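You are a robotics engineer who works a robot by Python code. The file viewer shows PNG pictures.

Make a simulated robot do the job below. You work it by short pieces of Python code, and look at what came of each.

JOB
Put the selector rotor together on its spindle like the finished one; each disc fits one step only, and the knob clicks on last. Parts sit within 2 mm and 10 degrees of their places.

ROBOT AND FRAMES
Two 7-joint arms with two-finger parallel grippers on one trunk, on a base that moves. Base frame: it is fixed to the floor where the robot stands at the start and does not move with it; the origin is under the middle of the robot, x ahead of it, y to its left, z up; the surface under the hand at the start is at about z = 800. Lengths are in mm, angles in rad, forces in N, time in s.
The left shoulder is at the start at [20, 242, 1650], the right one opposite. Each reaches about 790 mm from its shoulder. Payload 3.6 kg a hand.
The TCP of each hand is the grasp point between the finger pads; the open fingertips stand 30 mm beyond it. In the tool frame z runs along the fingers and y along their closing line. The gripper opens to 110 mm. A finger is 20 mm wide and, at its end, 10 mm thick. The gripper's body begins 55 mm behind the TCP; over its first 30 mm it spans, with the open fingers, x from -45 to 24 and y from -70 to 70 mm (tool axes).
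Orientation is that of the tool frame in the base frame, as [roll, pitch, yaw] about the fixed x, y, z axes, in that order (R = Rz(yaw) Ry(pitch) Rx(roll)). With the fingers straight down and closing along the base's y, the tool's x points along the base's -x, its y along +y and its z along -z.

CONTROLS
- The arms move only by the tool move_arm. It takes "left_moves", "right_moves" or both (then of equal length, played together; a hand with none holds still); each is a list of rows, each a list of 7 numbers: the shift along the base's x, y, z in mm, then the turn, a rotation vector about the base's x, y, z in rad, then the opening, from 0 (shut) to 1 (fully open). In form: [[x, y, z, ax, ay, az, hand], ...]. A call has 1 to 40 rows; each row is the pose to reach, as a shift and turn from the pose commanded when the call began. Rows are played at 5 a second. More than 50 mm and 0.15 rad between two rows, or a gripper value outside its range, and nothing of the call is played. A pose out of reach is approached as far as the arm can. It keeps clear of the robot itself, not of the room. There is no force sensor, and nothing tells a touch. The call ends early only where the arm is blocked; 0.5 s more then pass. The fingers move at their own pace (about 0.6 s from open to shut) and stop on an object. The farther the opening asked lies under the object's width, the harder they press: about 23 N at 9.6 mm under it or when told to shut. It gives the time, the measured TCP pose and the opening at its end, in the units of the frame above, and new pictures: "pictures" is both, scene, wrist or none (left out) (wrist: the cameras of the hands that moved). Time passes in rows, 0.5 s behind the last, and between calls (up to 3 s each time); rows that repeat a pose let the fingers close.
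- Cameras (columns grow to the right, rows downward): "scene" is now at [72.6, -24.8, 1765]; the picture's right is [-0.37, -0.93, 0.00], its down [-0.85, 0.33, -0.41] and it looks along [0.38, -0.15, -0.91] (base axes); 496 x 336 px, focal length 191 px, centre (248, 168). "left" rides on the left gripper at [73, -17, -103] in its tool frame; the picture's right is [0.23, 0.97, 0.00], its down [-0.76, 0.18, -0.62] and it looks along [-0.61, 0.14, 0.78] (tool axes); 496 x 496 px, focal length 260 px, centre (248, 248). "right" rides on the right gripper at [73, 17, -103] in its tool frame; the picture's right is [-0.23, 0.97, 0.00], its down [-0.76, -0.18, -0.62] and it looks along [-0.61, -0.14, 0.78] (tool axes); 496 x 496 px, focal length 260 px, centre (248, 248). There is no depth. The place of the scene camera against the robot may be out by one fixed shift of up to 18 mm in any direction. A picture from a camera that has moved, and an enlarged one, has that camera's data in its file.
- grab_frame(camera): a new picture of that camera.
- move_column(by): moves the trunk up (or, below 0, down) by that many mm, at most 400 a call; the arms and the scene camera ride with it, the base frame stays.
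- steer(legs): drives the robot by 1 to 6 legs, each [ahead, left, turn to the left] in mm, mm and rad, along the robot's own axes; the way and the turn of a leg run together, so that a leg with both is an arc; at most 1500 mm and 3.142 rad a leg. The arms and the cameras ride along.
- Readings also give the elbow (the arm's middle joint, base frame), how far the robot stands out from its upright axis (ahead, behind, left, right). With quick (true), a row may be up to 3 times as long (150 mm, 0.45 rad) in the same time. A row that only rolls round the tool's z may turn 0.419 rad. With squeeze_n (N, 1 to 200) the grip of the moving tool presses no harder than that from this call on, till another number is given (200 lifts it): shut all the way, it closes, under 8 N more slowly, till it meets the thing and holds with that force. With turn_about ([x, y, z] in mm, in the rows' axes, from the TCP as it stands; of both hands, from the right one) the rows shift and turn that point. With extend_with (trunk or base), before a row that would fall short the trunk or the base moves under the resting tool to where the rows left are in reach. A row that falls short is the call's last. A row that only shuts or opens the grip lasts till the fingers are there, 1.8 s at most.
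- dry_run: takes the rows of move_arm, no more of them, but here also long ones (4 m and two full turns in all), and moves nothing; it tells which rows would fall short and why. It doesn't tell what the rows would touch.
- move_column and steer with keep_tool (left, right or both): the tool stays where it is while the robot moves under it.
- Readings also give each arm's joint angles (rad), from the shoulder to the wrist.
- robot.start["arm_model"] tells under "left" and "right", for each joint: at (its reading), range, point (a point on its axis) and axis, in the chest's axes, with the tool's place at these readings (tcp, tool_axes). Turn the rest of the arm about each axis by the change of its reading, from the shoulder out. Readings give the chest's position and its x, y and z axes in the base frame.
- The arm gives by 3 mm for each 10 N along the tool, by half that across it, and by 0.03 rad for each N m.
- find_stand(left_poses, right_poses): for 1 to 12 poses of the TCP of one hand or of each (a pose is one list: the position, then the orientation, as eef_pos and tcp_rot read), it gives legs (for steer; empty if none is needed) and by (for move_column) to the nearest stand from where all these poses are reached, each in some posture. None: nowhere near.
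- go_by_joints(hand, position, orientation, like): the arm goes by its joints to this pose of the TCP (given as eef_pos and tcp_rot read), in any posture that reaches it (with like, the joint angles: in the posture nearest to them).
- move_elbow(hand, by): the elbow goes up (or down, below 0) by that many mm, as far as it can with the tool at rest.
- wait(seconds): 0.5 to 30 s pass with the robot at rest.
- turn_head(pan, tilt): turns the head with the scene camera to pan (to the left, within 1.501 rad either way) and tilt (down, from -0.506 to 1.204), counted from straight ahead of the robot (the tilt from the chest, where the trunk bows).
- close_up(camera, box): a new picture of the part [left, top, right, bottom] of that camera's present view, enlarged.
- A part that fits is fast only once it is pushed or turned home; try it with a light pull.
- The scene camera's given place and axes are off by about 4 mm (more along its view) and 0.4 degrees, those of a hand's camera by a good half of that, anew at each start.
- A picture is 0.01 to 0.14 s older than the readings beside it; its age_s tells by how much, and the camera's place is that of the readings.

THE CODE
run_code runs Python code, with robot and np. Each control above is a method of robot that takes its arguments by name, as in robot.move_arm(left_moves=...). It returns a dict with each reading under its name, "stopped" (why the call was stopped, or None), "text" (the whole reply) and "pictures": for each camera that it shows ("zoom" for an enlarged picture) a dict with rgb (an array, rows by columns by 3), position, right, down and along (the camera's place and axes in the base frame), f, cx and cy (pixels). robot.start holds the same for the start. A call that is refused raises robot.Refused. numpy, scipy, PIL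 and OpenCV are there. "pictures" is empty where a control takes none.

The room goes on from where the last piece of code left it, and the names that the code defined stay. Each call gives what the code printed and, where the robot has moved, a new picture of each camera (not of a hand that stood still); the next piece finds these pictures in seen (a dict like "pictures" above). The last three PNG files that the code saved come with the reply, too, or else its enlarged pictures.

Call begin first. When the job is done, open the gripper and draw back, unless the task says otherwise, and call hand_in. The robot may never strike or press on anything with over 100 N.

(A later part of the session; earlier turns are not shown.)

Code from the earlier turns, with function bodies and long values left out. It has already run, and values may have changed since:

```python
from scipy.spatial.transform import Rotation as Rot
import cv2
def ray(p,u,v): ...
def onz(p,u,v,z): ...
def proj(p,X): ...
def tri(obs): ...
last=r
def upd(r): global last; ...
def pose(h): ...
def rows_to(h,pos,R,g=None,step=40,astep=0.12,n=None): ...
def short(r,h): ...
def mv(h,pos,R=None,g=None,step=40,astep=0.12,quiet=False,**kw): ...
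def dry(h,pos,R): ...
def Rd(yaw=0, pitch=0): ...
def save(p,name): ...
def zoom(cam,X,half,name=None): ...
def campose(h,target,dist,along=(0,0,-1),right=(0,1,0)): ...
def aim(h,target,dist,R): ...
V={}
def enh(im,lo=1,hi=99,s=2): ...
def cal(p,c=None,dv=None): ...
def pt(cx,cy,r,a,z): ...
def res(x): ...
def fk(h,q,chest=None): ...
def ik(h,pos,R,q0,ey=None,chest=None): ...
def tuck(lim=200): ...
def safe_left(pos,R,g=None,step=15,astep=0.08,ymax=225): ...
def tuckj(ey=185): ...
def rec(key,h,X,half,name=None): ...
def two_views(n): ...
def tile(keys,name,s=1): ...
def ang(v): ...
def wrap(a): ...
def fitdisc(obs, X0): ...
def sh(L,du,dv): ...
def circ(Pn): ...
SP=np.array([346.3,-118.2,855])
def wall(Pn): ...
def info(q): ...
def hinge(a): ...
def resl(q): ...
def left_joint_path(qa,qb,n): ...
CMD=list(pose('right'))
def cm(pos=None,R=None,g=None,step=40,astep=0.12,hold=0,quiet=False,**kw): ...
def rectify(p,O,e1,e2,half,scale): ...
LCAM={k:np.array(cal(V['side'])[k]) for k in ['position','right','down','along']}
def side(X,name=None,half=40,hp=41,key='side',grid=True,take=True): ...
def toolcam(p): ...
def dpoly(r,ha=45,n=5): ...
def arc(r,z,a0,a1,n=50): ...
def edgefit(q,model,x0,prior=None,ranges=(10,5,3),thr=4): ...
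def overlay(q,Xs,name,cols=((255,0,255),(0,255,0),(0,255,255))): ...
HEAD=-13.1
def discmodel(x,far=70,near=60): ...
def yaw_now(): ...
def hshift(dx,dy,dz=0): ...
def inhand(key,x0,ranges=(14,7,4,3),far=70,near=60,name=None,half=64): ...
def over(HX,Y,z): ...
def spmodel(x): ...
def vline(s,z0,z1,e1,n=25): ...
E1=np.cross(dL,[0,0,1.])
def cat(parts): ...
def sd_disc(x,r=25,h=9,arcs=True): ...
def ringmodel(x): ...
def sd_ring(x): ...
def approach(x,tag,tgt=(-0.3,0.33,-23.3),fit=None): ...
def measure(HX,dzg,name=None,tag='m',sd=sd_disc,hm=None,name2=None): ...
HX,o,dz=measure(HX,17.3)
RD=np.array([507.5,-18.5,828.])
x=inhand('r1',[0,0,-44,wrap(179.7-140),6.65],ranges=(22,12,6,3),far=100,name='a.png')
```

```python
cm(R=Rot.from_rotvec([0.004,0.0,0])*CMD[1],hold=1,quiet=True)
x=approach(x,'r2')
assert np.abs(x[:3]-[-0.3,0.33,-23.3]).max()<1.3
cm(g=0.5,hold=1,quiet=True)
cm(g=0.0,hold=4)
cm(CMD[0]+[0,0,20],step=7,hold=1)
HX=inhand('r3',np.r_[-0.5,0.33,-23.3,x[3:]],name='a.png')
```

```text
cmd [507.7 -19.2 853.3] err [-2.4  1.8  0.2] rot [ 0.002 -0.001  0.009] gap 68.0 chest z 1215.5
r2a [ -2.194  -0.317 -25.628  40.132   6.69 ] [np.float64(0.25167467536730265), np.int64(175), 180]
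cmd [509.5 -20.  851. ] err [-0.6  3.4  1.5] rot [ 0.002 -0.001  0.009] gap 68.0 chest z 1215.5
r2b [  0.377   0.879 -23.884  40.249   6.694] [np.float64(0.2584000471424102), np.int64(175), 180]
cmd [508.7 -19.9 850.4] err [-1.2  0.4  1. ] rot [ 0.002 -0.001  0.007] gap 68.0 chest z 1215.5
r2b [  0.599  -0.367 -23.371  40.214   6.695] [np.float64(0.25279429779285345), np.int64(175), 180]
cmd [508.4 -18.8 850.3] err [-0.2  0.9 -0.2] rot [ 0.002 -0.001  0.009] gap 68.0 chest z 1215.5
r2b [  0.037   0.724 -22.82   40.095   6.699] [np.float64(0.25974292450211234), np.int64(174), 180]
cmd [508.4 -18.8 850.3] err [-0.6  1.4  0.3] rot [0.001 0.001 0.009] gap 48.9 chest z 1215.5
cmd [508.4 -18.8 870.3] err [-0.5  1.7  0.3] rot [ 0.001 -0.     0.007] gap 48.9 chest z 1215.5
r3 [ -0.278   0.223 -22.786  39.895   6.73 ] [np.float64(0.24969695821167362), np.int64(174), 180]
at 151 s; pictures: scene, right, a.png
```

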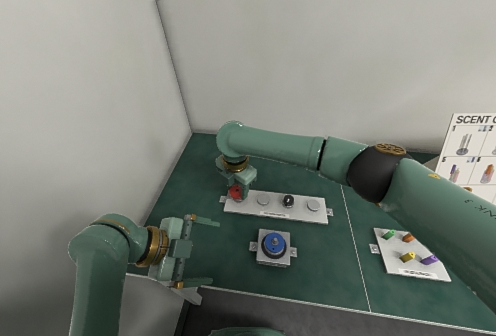

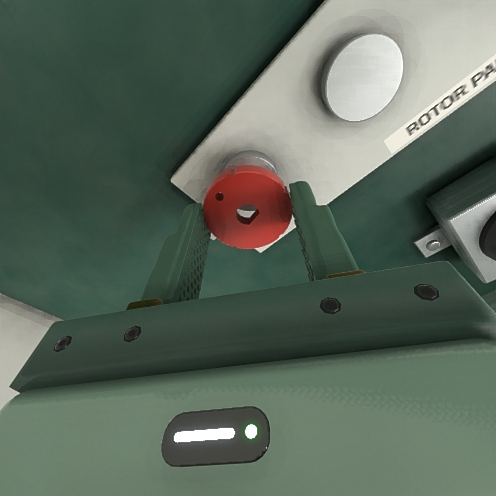

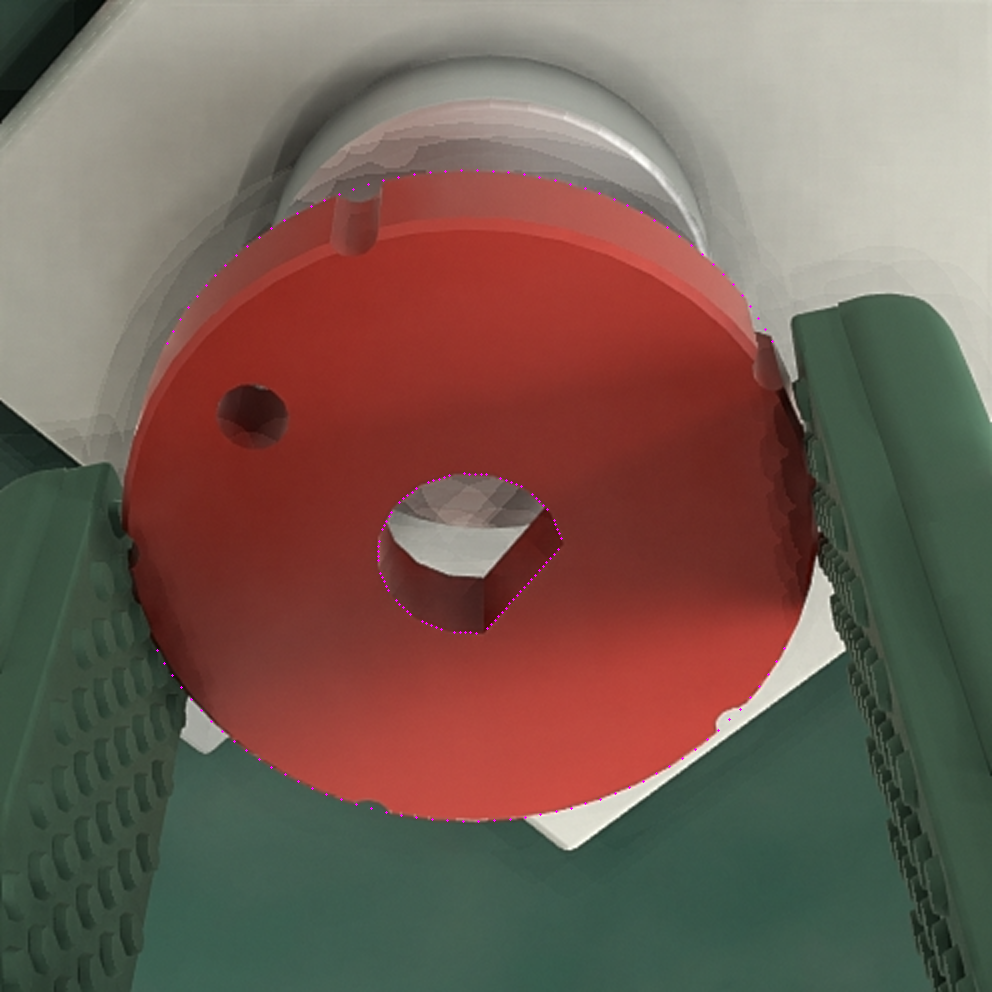

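```python
HX[3]=40.1
cm(CMD[0]+[0,0,60],quiet=True)
Y=np.radians(-127.4-HX[3]);print(np.degrees(Y),dry('right',over(HX,Y,930),Rd(Y)))
cm(over(HX,Y,930)+[0.7,-2.6,0],Rd(Y),step=20,hold=1)
cm(CMD[0]+[0,0,-21],step=7,hold=2)
HX,o,dz=measure(HX,49)
for i in range(3):
    cm(CMD[0]+np.r_[-o*0.85,47.5-dz],hold=2);HX,o,dz=measure(HX,46.7,'a.png',name2='b.png')
    if np.abs(o).max()<0.35: break
```

```text
-167.5 every row is in reach
cmd [ 346.7 -120.6  930. ] err [-0.8  1.3  1.1] rot [0.003 0.002 0.003] gap 48.9 chest z 1215.5
cmd [ 346.7 -120.6  909. ] err [-0.9  2.6  0.3] rot [ 0.003 -0.003  0.002] gap 48.9 chest z 1215.5
hand: part [ -0.353   0.261 -22.67   40.025   6.675] [  0.24 173.   180.  ] offset [ 0.057  1.327 49.441] s -0.27 [ 0.24 90.   90.  ]
side: ring [ -0.036 837.204] [  0.88 123.   130.  ] | s -0.69 top above flange 50.02
offset xy [0.486 1.323]
cmd [ 346.3 -121.8  906.5] err [-0.7  2.5  1.2] rot [ 0.004 -0.005  0.002] gap 48.9 chest z 1215.5
hand: part [ -0.379   0.281 -22.606  40.094   6.669] [  0.24 164.   180.  ] offset [-0.476  0.198 47.019] s 0.44 [ 0.25 90.   90.  ]
side: ring [ -0.069 837.154] [  0.83 113.   130.  ] | s 0.29 top above flange 47.45
offset xy [-0.331  0.197]
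at 156 s; pictures: scene, right, b.png, a.png
```

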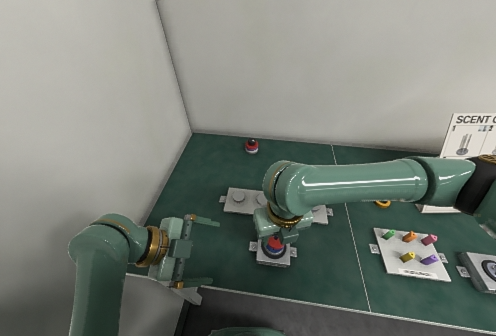

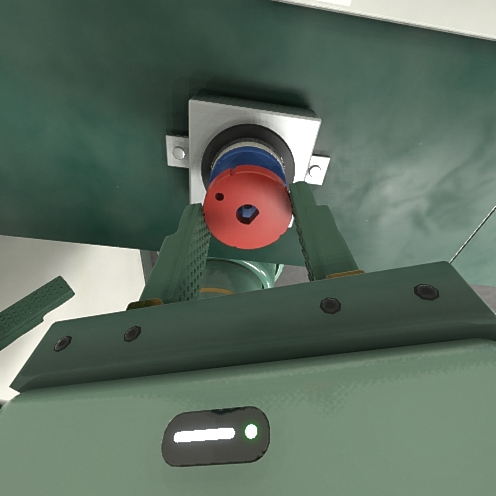

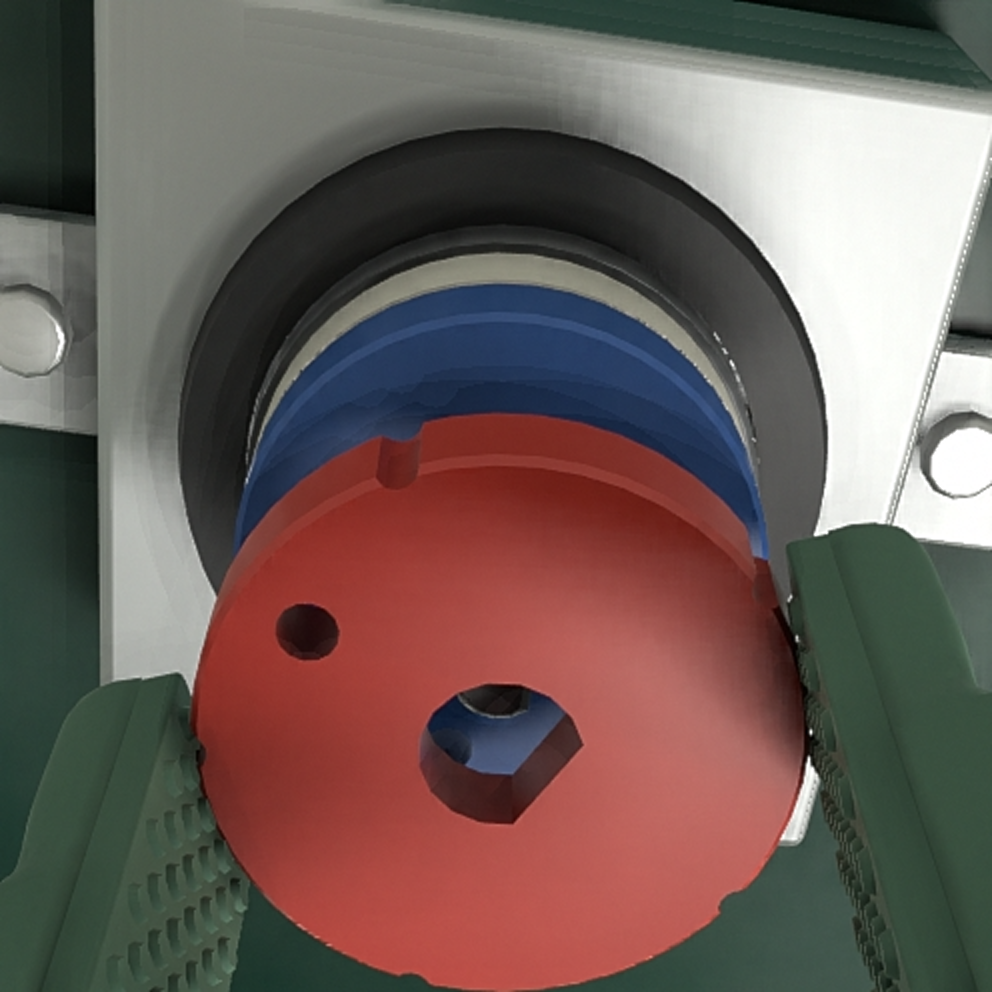

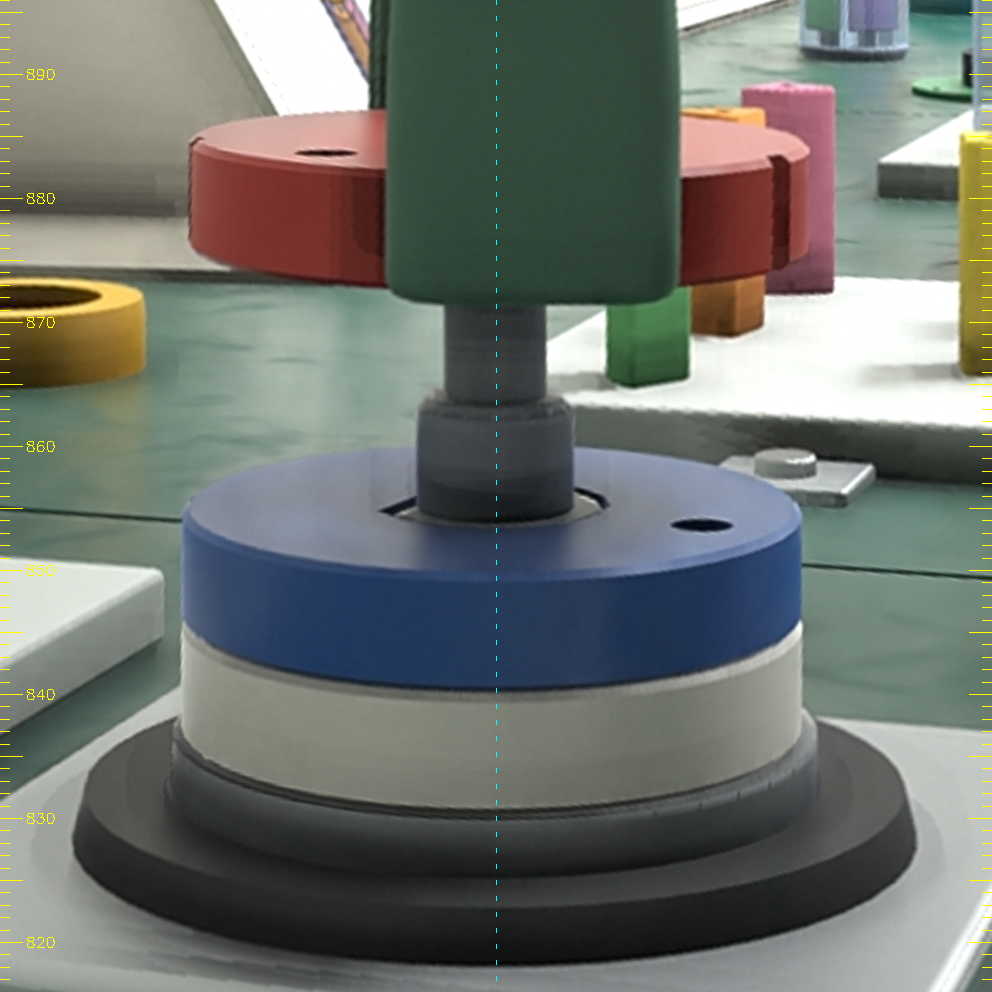

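```python
cm(CMD[0]+[0.45,-0.1,-9],Rot.from_rotvec([-0.002,0.008,0])*CMD[1],step=1.8,hold=2)
HX,o,dz=measure(HX,37.7)
for i in range(3):
    if np.abs(o).max()<0.4: break
    cm(CMD[0]+np.r_[-o*0.8,0],hold=2);HX,o,dz=measure(HX,dz-0.7)
if np.abs(o).max()<0.6:
    cm(CMD[0]+np.r_[-o*0.6,33.2-dz],step=1.3,hold=2)
HX,o,dz=measure(HX,33,'a.png',name2='b.png')
```

```text
cmd [ 346.7 -121.9  897.5] err [0.2 3.4 0.8] rot [ 0.009 -0.     0.004] gap 48.9 chest z 1215.5
hand: part [ -0.362   0.277 -22.651  39.857   6.669] [  0.24 173.   180.  ] offset [ 0.77   0.184 37.748] s -0.79 [ 0.25 90.   90.  ]
side: ring [ -0.066 837.182] [  0.49 128.   130.  ] | s -1.06 top above flange 38.85
offset xy [1.056 0.102]
cmd [ 345.9 -121.9  897.5] err [ 0.7  1.8 -0.6] rot [ 0.009 -0.001  0.004] gap 48.9 chest z 1215.5
hand: part [ -0.352   0.26  -22.672  39.827   6.669] [  0.24 176.   180.  ] offset [-0.18  -0.811 37.279] s 0.31 [ 0.21 90.   90.  ]
side: ring [ -0.075 837.15 ] [  0.67 123.   130.  ] | s 0.07 top above flange 38.53
offset xy [ 0.077 -0.891]
cmd [ 345.8 -121.2  897.5] err [0.6 2.1 0. ] rot [ 0.007 -0.004  0.003] gap 48.9 chest z 1215.5
hand: part [ -0.362   0.27  -22.648  40.084   6.671] [  0.24 172.   180.  ] offset [-0.74   0.145 37.912] s 0.71 [ 0.23 90.   90.  ]
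side: ring [ -0.05  837.209] [  0.49 129.   130.  ] | s 0.49 top above flange 38.84
offset xy [-0.507  0.064]
cmd [ 346.2 -121.3  897.5] err [ 0.5  2.1 -0.5] rot [ 0.007 -0.003  0.003] gap 48.9 chest z 1215.5
hand: part [ -0.405   0.276 -22.55   39.949   6.661] [  0.24 174.   180.  ] offset [-0.349  0.141 37.63 ] s 0.32 [ 0.24 90.   90.  ]
side: ring [ -0.075 837.182] [  0.54 121.   130.  ] | s 0.18 top above flange 38.43
offset xy [-0.188  0.061]
cmd [ 346.3 -121.3  892.2] err [-0.7  0.8  0.4] rot [ 0.007 -0.004  0.004] gap 48.9 chest z 1215.5
hand: part [ -0.401   0.272 -22.566  40.058   6.676] [  0.23 171.   180.  ] offset [-0.248  0.093 32.774] s 0.23 [ 0.24 90.   90.  ]
side: ring [ -0.052 837.194] [  0.5 127.  130. ] | s 0.01 top above flange 33.72
offset xy [-0.013  0.022]
at 161 s; pictures: scene, right, b.png, a.png
```

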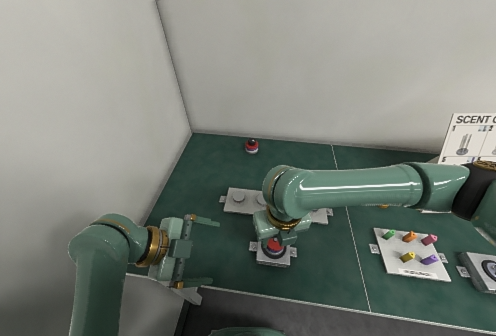

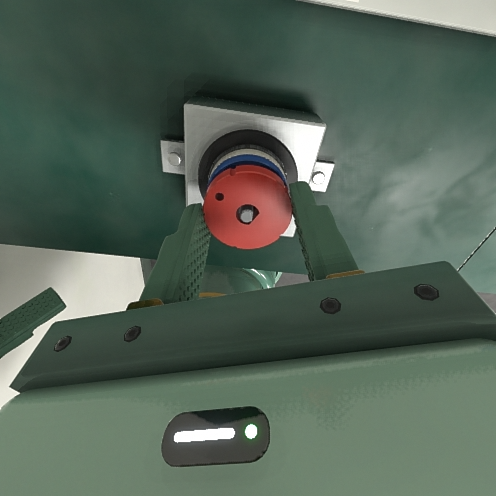

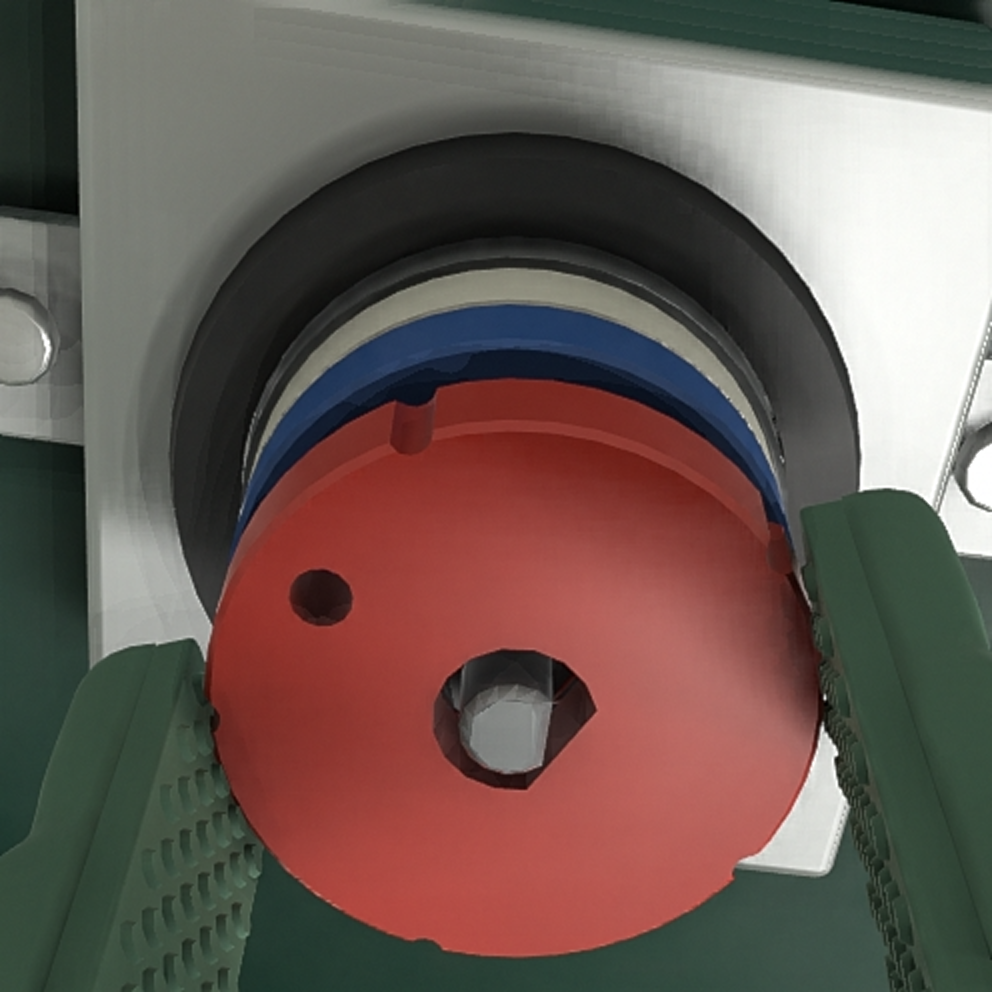

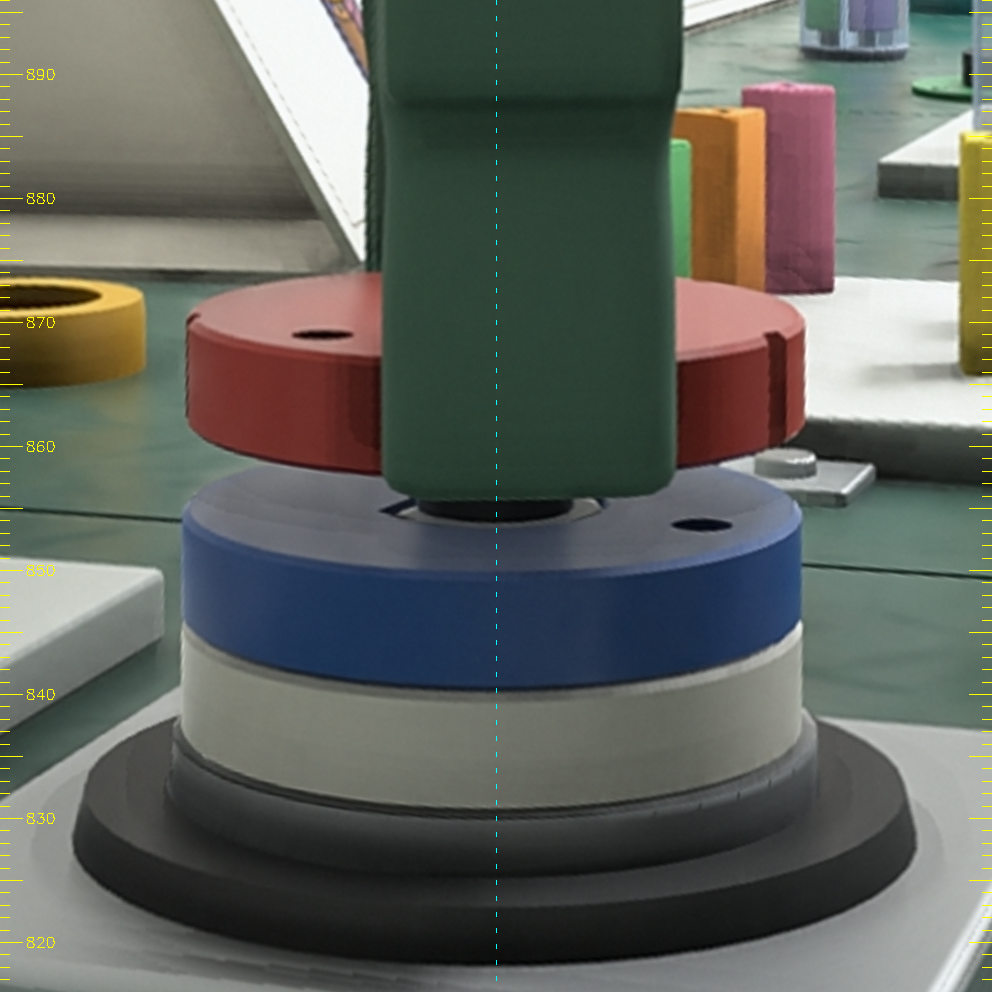

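```python
cm(CMD[0]+[0,0,-7],step=1.4,hold=2)
HX,o,dz=measure(HX,26.3)
cm(CMD[0]+[0,0,-2],step=1,hold=2)
HX,o,dz=measure(HX,26.3)
if dz<27.9:
    cm(CMD[0]+[0,0,2],hold=1)
    cm(g=0.6,hold=2)
    cm(CMD[0]+[0,0,40],step=15)
side([SP[0],SP[1],852],'a.png')
z=rec('after_r','right',[SP[0],SP[1],862],50,'b.png')
```

```text
cmd [ 346.3 -121.3  885.2] err [-0.5  1.9  2.6] rot [ 0.006 -0.002  0.004] gap 48.9 chest z 1215.5
hand: part [ -0.359   0.262 -22.671  40.017   6.68 ] [  0.25 162.   180.  ] offset [-0.23   0.021 26.102] s 0.22 [ 0.23 90.   90.  ]
side: ring [ -0.125 837.22 ] [  0.62 127.   130.  ] | s -0.01 top above flange 27.28
offset xy [ 0.017 -0.036]
cmd [ 346.3 -121.3  883.2] err [-0.5  1.9  4.5] rot [ 0.004 -0.002  0.004] gap 48.9 chest z 1215.6
hand: part [ -0.363   0.259 -22.673  39.698   6.681] [  0.25 163.   180.  ] offset [-0.195  0.035 26.072] s 0.19 [ 0.23 90.   90.  ]
side: ring [ -0.351 837.164] [  0.51 129.   130.  ] | s -0.05 top above flange 27.25
offset xy [ 0.053 -0.022]
cmd [ 346.3 -121.3  885.2] err [-0.3  1.9  2.6] rot [ 0.006 -0.002  0.004] gap 48.9 chest z 1215.4
cmd [ 346.3 -121.3  885.2] err [-1.3  2.   0.6] rot [ 0.006 -0.002  0.004] gap 66.0 chest z 1215.5
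cmd [ 346.3 -121.3  925.2] err [-1.4  3.4 -1.2] rot [ 0.006 -0.002  0.004] gap 66.0 chest z 1215.5
at 167 s; pictures: scene, right, a.png, b.png
```

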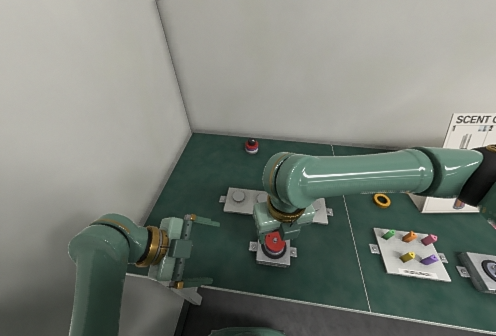

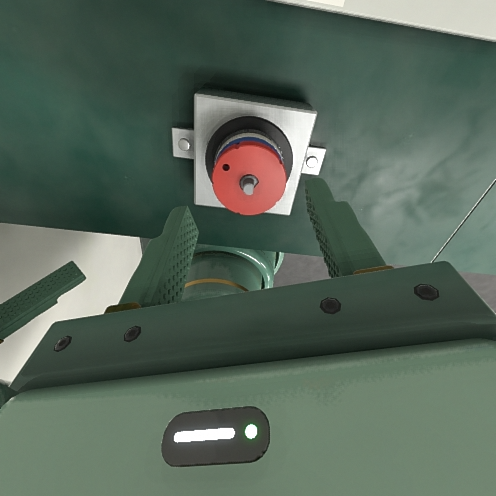

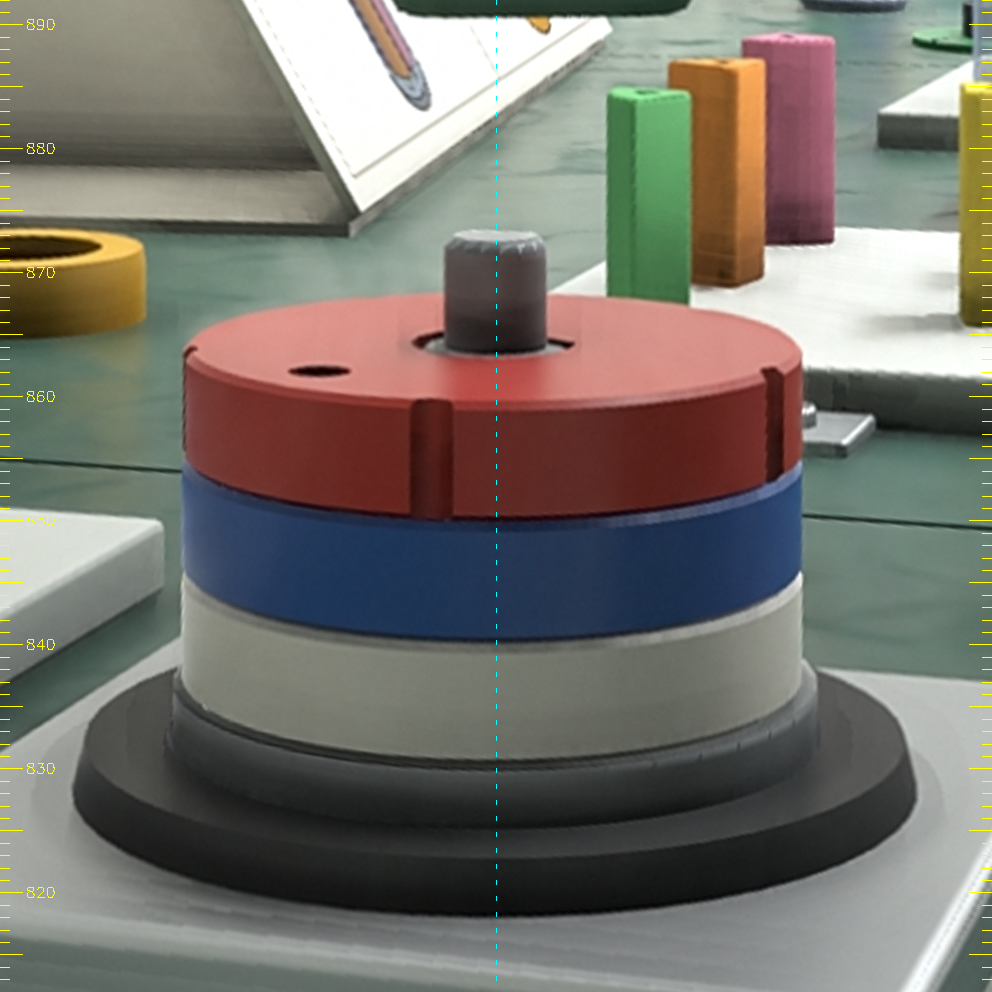

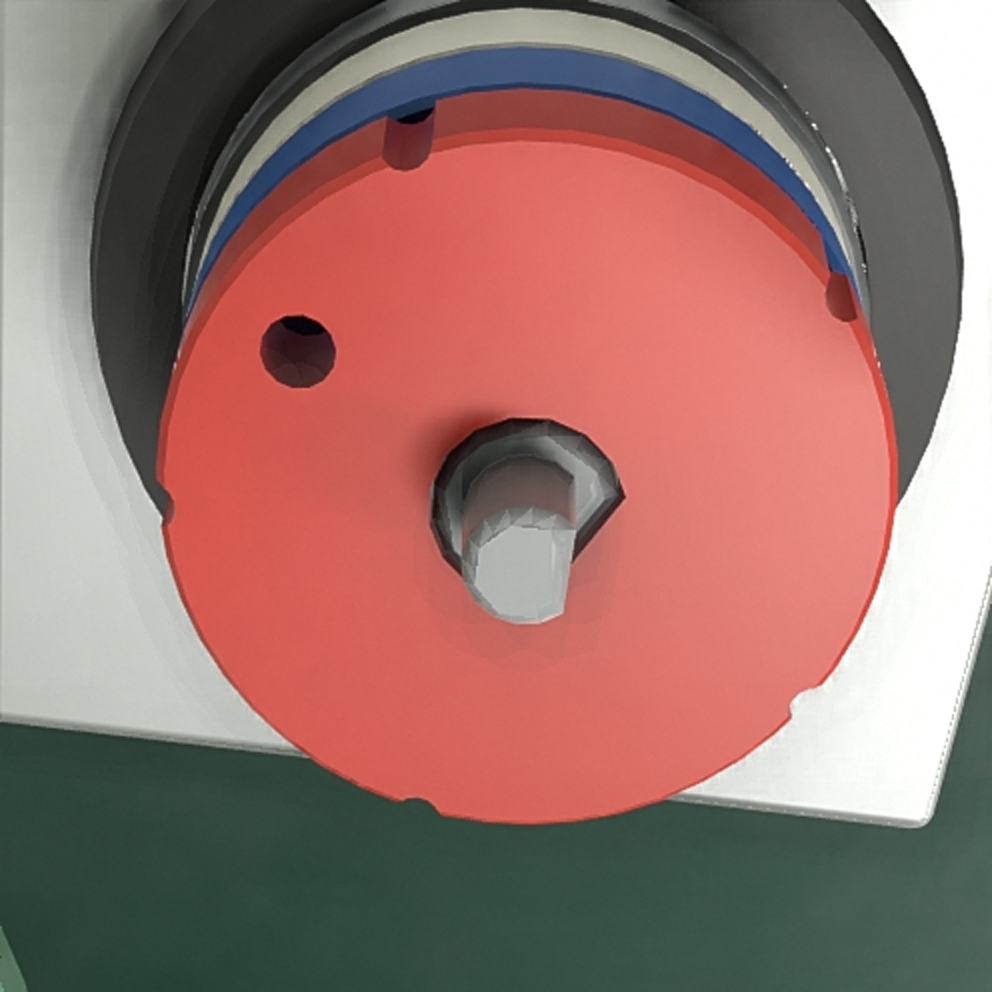

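```python
K=np.array([487.5,-178.5,837.6])
cm(CMD[0]+[0,0,12],quiet=True)
cm([K[0],K[1]-1.5,935],Rd(np.radians(80)),g=0.45)
cm([K[0],K[1]-1.5,880],step=20,hold=2)
rec('k1','right',K-[0,0,6],46,'a.png')
p=robot.grab_frame(camera='scene')['pictures']['scene']
z=robot.close_up(camera='scene',box=[237,136,267,156])['pictures']['zoom'];V['samp_s']=z
save(cv2.resize(z['rgb'],None,fx=2,fy=2,interpolation=cv2.INTER_CUBIC),'b.png')
```

```text
cmd [ 487.5 -180.   935. ] err [-1.7  3.2 -0.9] rot [-0.005  0.002  0.001] gap 49.8 chest z 1215.1
cmd [ 487.5 -180.   880. ] err [-0.9  2.1  0.1] rot [-0.004  0.     0.004] gap 49.8 chest z 1215.1
at 172 s; pictures: scene, right, a.png, b.png
```

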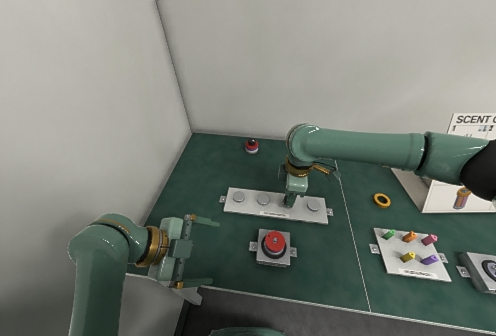

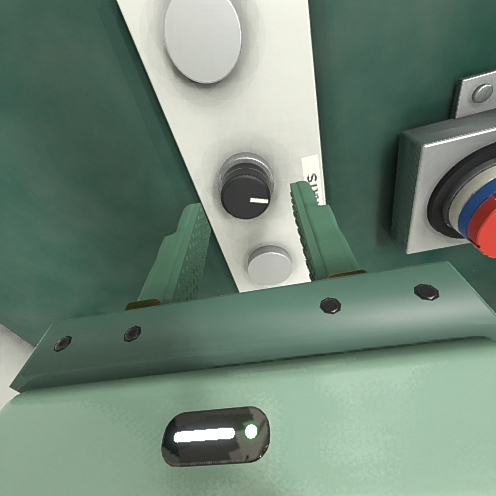

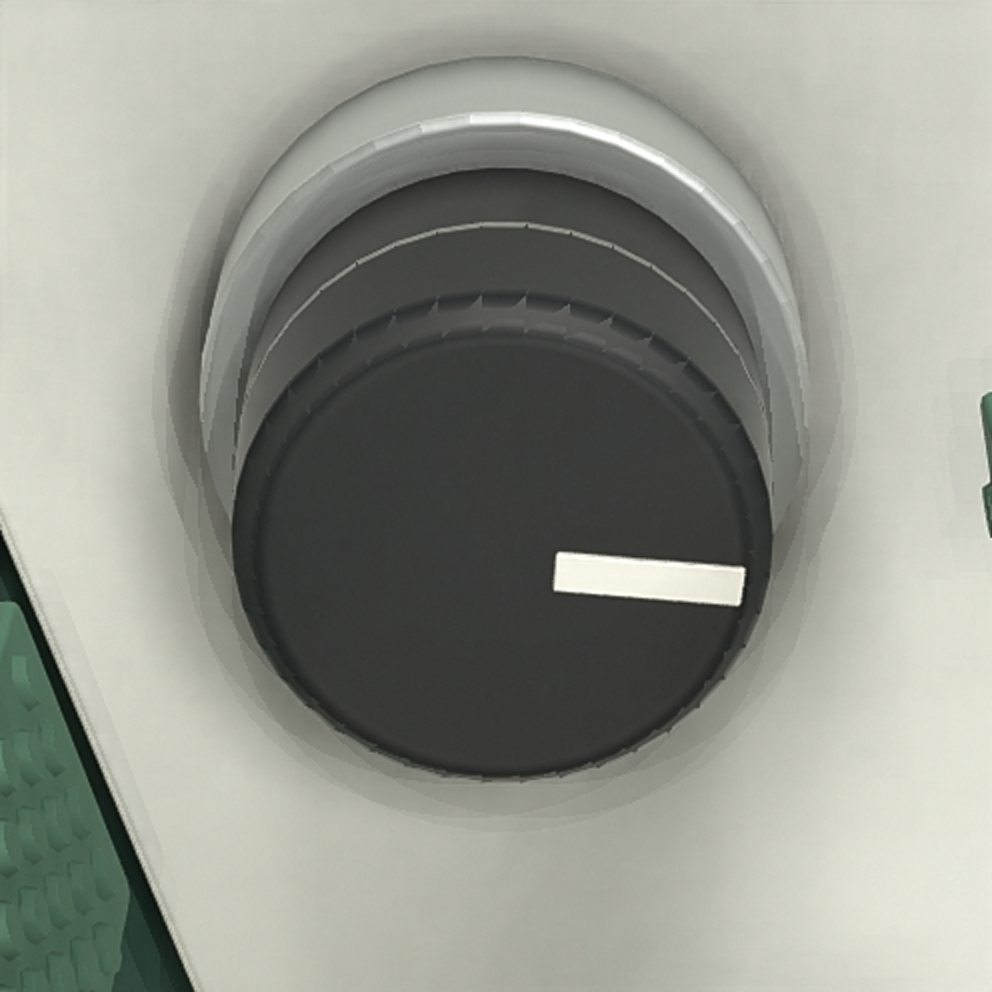

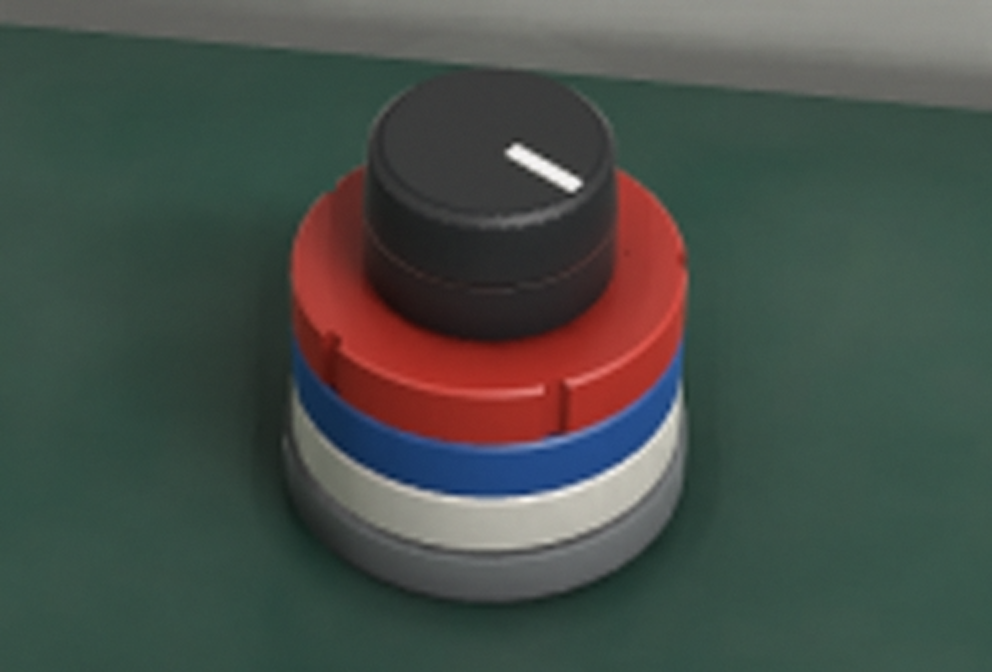

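```python
KR=15.5
def knobmodel(x,far=62,near=55):
    cx,cy,z,a,h=x[:5]
    t=np.linspace(3.8,12.8,20);Rz=Rot.from_euler('z',a,degrees=True)
    ln=[(Rz.apply(np.c_[t,0*t+s,0*t+0.1]),Rz.apply(np.tile([1.,0,0],(20,1)))) for s in(-1.2,1.2)]
    X,T=cat(ln+[arc(KR,-1.5,HEAD-far,HEAD+far),arc(KR,-h,180+HEAD-near,180+HEAD+near)])
    return X+[cx,cy,z],T
def inhandk(key,x0,ranges=(10,6,4,3),far=62,near=55,name=None,half=50):
    X=CMD[0]+(CMD[1]*Rd(0).inv()).apply(x0[:3]-np.array([0,0,6]));rec(key,'right',X,half)
    q=toolcam(V[key]);x,*e=edgefit(q,lambda x:knobmodel(x,far,near),x0,ranges=ranges);print(key,x,e)
    if name: overlay(q,[knobmodel(x,far,near)[0]],name)
    return x
q=toolcam(V['k1']);c_,r_=circ([onz(q,u/2,v/2,-44) for u,v in [(232,545),(773,545),(503,781),(503,291)]]);print(c_,r_)
a_=ang(onz(q,743/2,587/2,-42.5)-onz(q,555/2,571/2,-42.5));print(a_)
x,*e=edgefit(q,lambda x:knobmodel(x,95,70),[c_[0],c_[1],-42.5,a_,18.3],ranges=(8,5,3));print(x,e)
overlay(q,[knobmodel(x,95,70)[0]],'a.png')
```

```text
[ 0.15  -1.193] 15.637519243831854
71.34748182872208
[ -0.573  -1.036 -41.063  70.361  19.989] [np.float64(0.4670065018039309), np.int64(139), 140]
at 172 s; pictures: a.png
```

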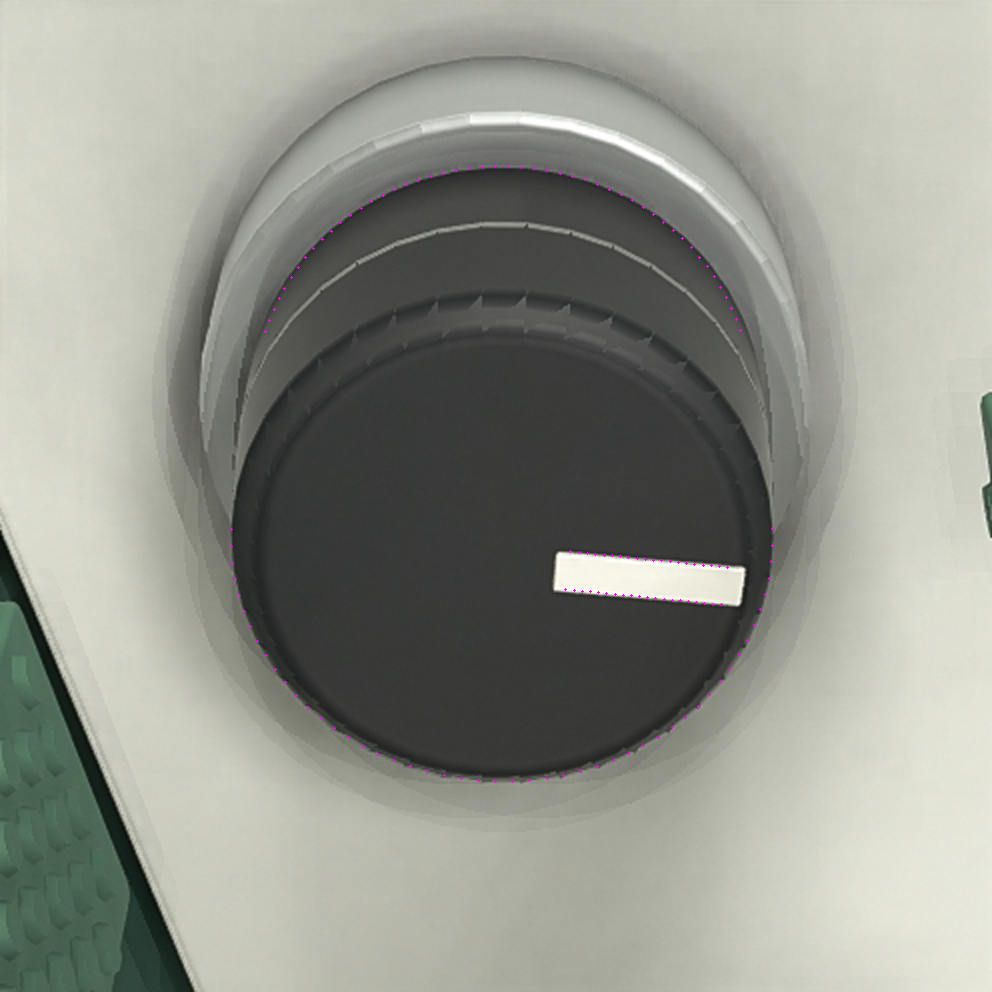

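```python
def knobmodel(x,far=62,near=55):
    cx,cy,z,a,h=x[:5]
    t=np.linspace(3.8,12.8,20);Rz=Rot.from_euler('z',a,degrees=True)
    ln=[(Rz.apply(np.c_[t,0*t+s,0*t+0.35]),Rz.apply(np.tile([1.,0,0],(20,1)))) for s in(-1.2,1.2)]
    X,T=cat(ln+[arc(KR,-1.5,HEAD-far,HEAD+far),arc(KR,-h,180+HEAD-near,180+HEAD+near)])
    return X+[cx,cy,z],T
cm(R=Rot.from_rotvec([0.004,0.0,0])*CMD[1],hold=1,quiet=True)
x=approach(x,'k2',tgt=(-0.3,0.3,-14),fit=lambda k,x0:inhandk(k,x0,ranges=(20,10,5,3),far=90,near=65,name='a.png'))
assert np.abs(x[:3]-[-0.3,0.33,-14]).max()<1.5
cm(g=0.32,hold=1,quiet=True)
cm(g=0.0,hold=4,squeeze_n=200)
cm(CMD[0]+[0,0,25],step=7,hold=1)
KX=inhandk('k3',np.r_[-0.4,0.3,-14,x[3:]],name='b.png')
```

```text
cmd [ 488.8 -180.4  855.9] err [-0.8  2.8  0.1] rot [-0.006  0.002  0.004] gap 49.8 chest z 1215.1
k2a [ -1.005   0.416 -17.687  70.603  19.437] [np.float64(0.4103147307777153), np.int64(140), 140]
cmd [ 488.5 -181.1  852.2] err [-0.5  2.6  1. ] rot [-0.006 -0.     0.004] gap 49.8 chest z 1215.1
k2b [ -0.154   0.956 -14.255  70.562  19.399] [np.float64(0.48695255224756134), np.int64(140), 140]
cmd [ 487.9 -180.8  852. ] err [-0.5  1.5  0.7] rot [-0.006 -0.     0.004] gap 49.8 chest z 1215.1
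k2b [ -0.058   0.285 -13.653  70.531  19.293] [np.float64(0.48620677554762404), np.int64(140), 140]
cmd [ 487.9 -180.8  852. ] err [-0.5  2.5 -0.9] rot [-0.006  0.002  0.004] gap 31.1 chest z 1215.1
cmd [ 487.9 -180.8  877. ] err [-1.   3.3 -0.8] rot [-0.006  0.002  0.004] gap 31.1 chest z 1215.1
k3 [ -1.433   0.557 -12.269  70.484  18.931] [np.float64(0.26069794440717636), np.int64(140), 140]
at 179 s; pictures: scene, right, a.png, b.png
```

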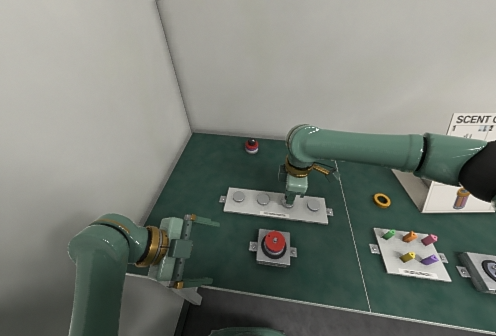

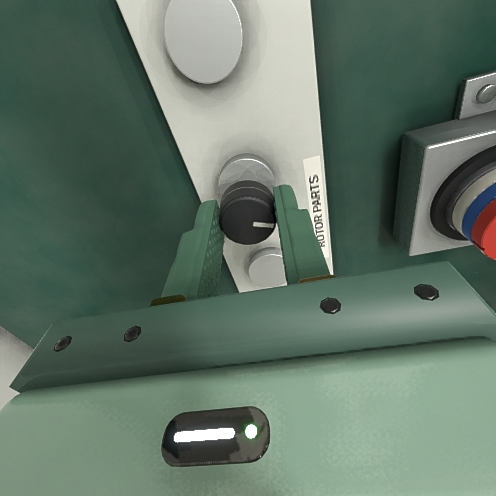

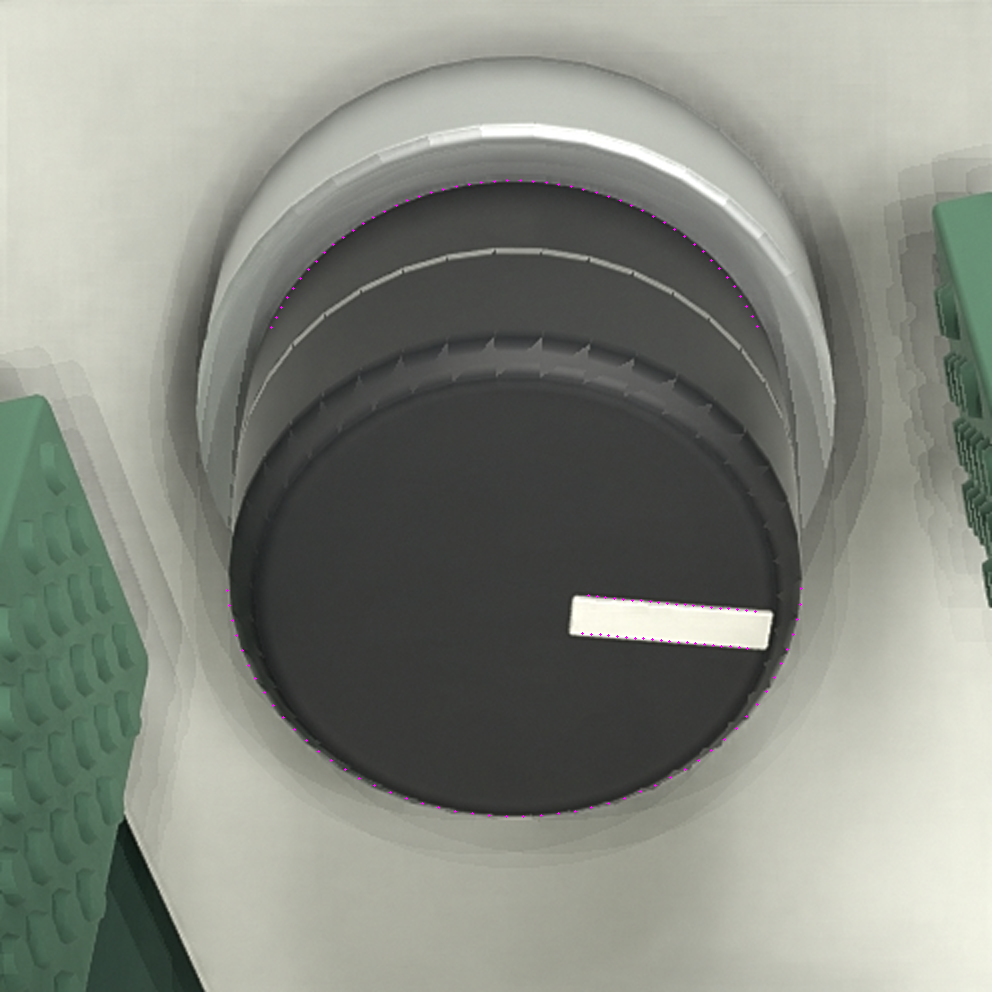

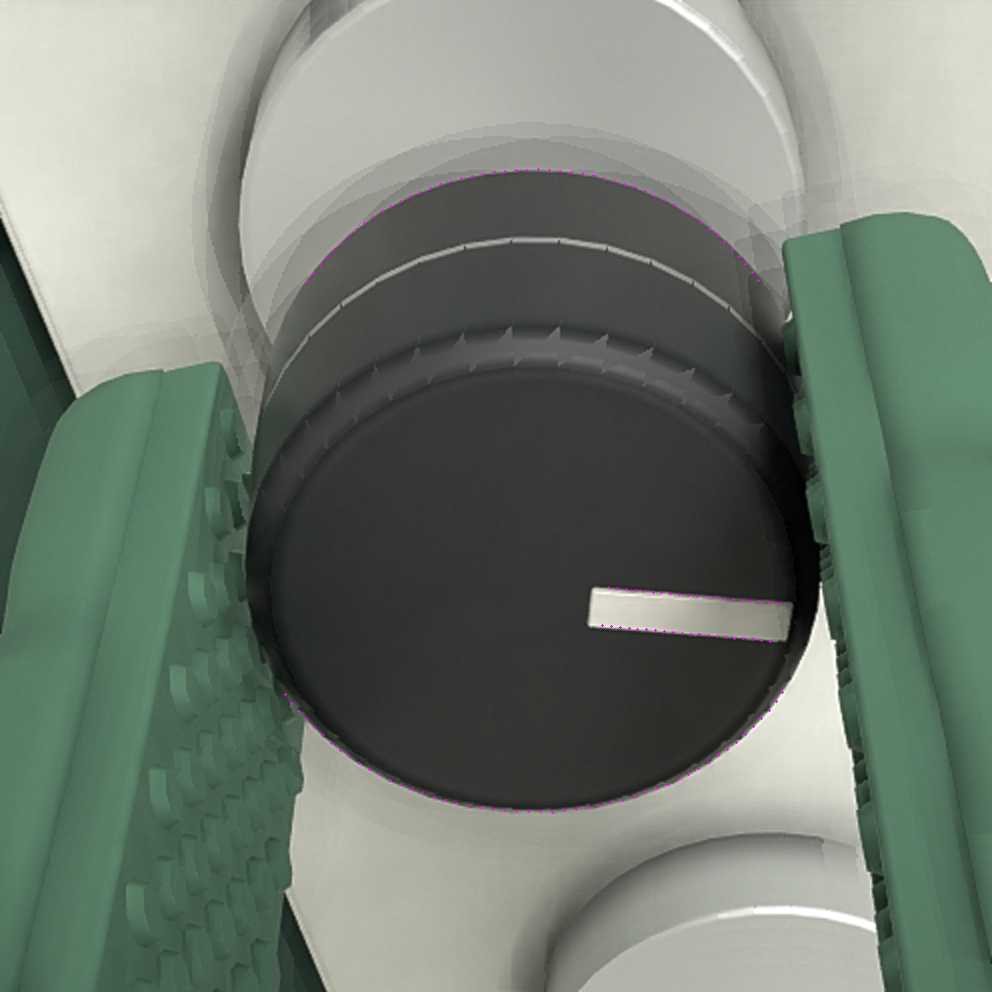

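```python
YK=np.radians(-98.0-71.0)
cm(CMD[0]+[0,0,55],quiet=True)
Rt=Rot.from_rotvec([0.85,0,0])*Rd(YK)
cm([390,-130,935],Rd(YK),step=25)
t=dry('right',[385,-110,922],Rt);print(t)
if t.startswith('every'):
    cm([385,-110,922],Rt,hold=2)
    Xk=CMD[0]+CMD[1].apply([0,0,32])
    side(Xk,'a.png',half=25,hp=28,key='under',grid=False)
print(last['right_joint angles'],last['right_elbow'])
```

```text
cmd [ 390. -130.  935.] err [-0.5  2.2 -0.2] rot [ 0.004 -0.005  0.006] gap 31.1 chest z 1215.1
every row is in reach
cmd [ 385. -110.  922.] err [-1.5  3.1 -1.3] rot [ 0.004 -0.004  0.004] gap 31.1 chest z 1215.1
[0.838, 0.796, -1.11, 2.049, 1.719, -1.058, -2.11] [227.8, -496.7, 1041.4]
at 186 s; pictures: scene, right, a.png
```

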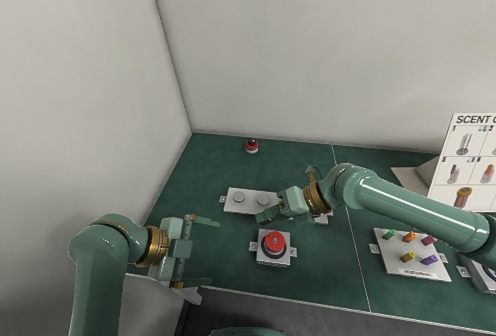

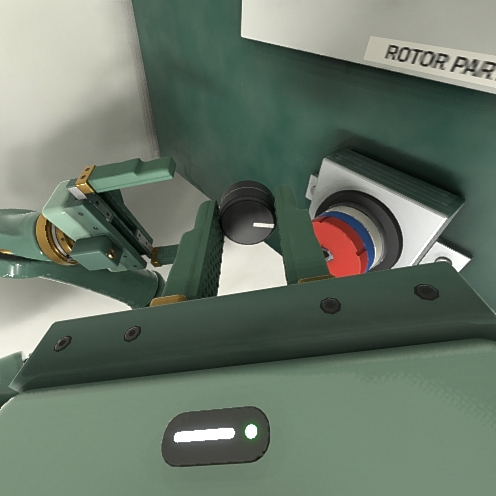

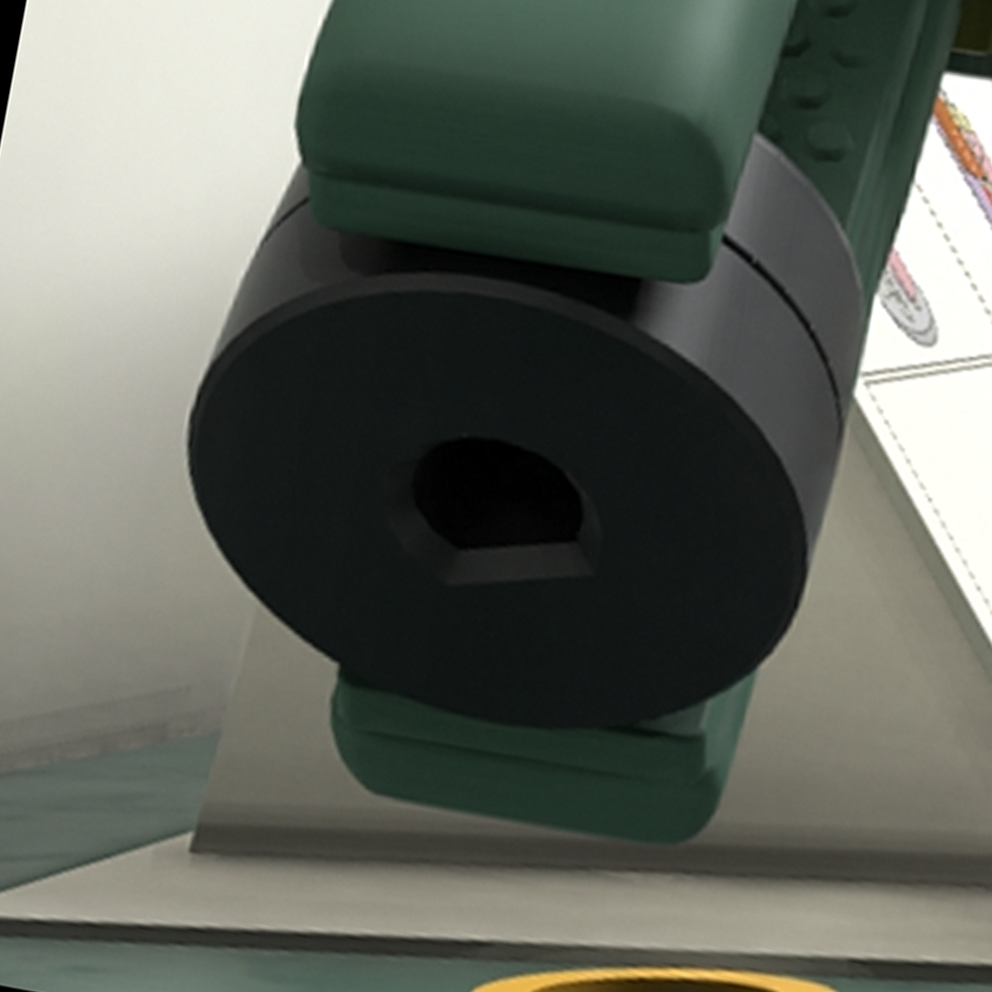

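```python
Cc=LCAM['position'];d=Xk-Cc;d[2]=0;d/=np.linalg.norm(d);e1=np.cross(d,[0,0,1.]);Rh=CMD[1]*Rd(0).inv();nrm=CMD[1].apply([0,0,1.])
def bp(u,v):
    Pp=Xk+e1*(u-496)/19.84+np.array([0,0,-1])*(v-496)/19.84;r_=Pp-Cc;return Rh.inv().apply(Cc+r_*((Xk-Cc)@nrm)/(r_@nrm)-CMD[0])
a,b=bp(457,549),bp(578,541);print(ang(b-a)+90,ang(b-a)-90,np.linalg.norm(b-a));a,b=bp(441,585),bp(594,573);print(ang(b-a)+90,ang(b-a)-90)
print(circ([bp(*p) for p in [(190,450),(430,291),(805,570),(590,727),(260,605),(680,385)]]))
cm([390,-130,935],Rd(YK),quiet=True)
cm(over([-0.5,0.4],YK,925)+[0.7,-2.8,0],Rd(YK),step=20,hold=1)
cm(CMD[0]+[0,0,-13],step=7,hold=2)
side([SP[0],SP[1],866],'a.png',key='kL')
KX=inhandk('k4',KX,ranges=(5,3,2),name='b.png',half=60)
```

```text
72.44760005917931 -107.55239994082069 6.674091332721994
71.36887268815275 -108.63112731184725
(array([-0.311,  1.761]), np.float64(15.633696712838242))
cmd [ 346.4 -120.7  925. ] err [0.4 3.1 0.7] rot [-0.001 -0.     0.007] gap 31.1 chest z 1216.4
cmd [ 346.4 -120.7  912. ] err [-0.8  3.3  0.8] rot [-0.001 -0.     0.007] gap 31.1 chest z 1216.4
k4 [ -1.804   0.709 -11.841  68.565  18.109] [np.float64(0.4744265204936655), np.int64(137), 140]
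at 190 s; pictures: scene, right, a.png, b.png
```

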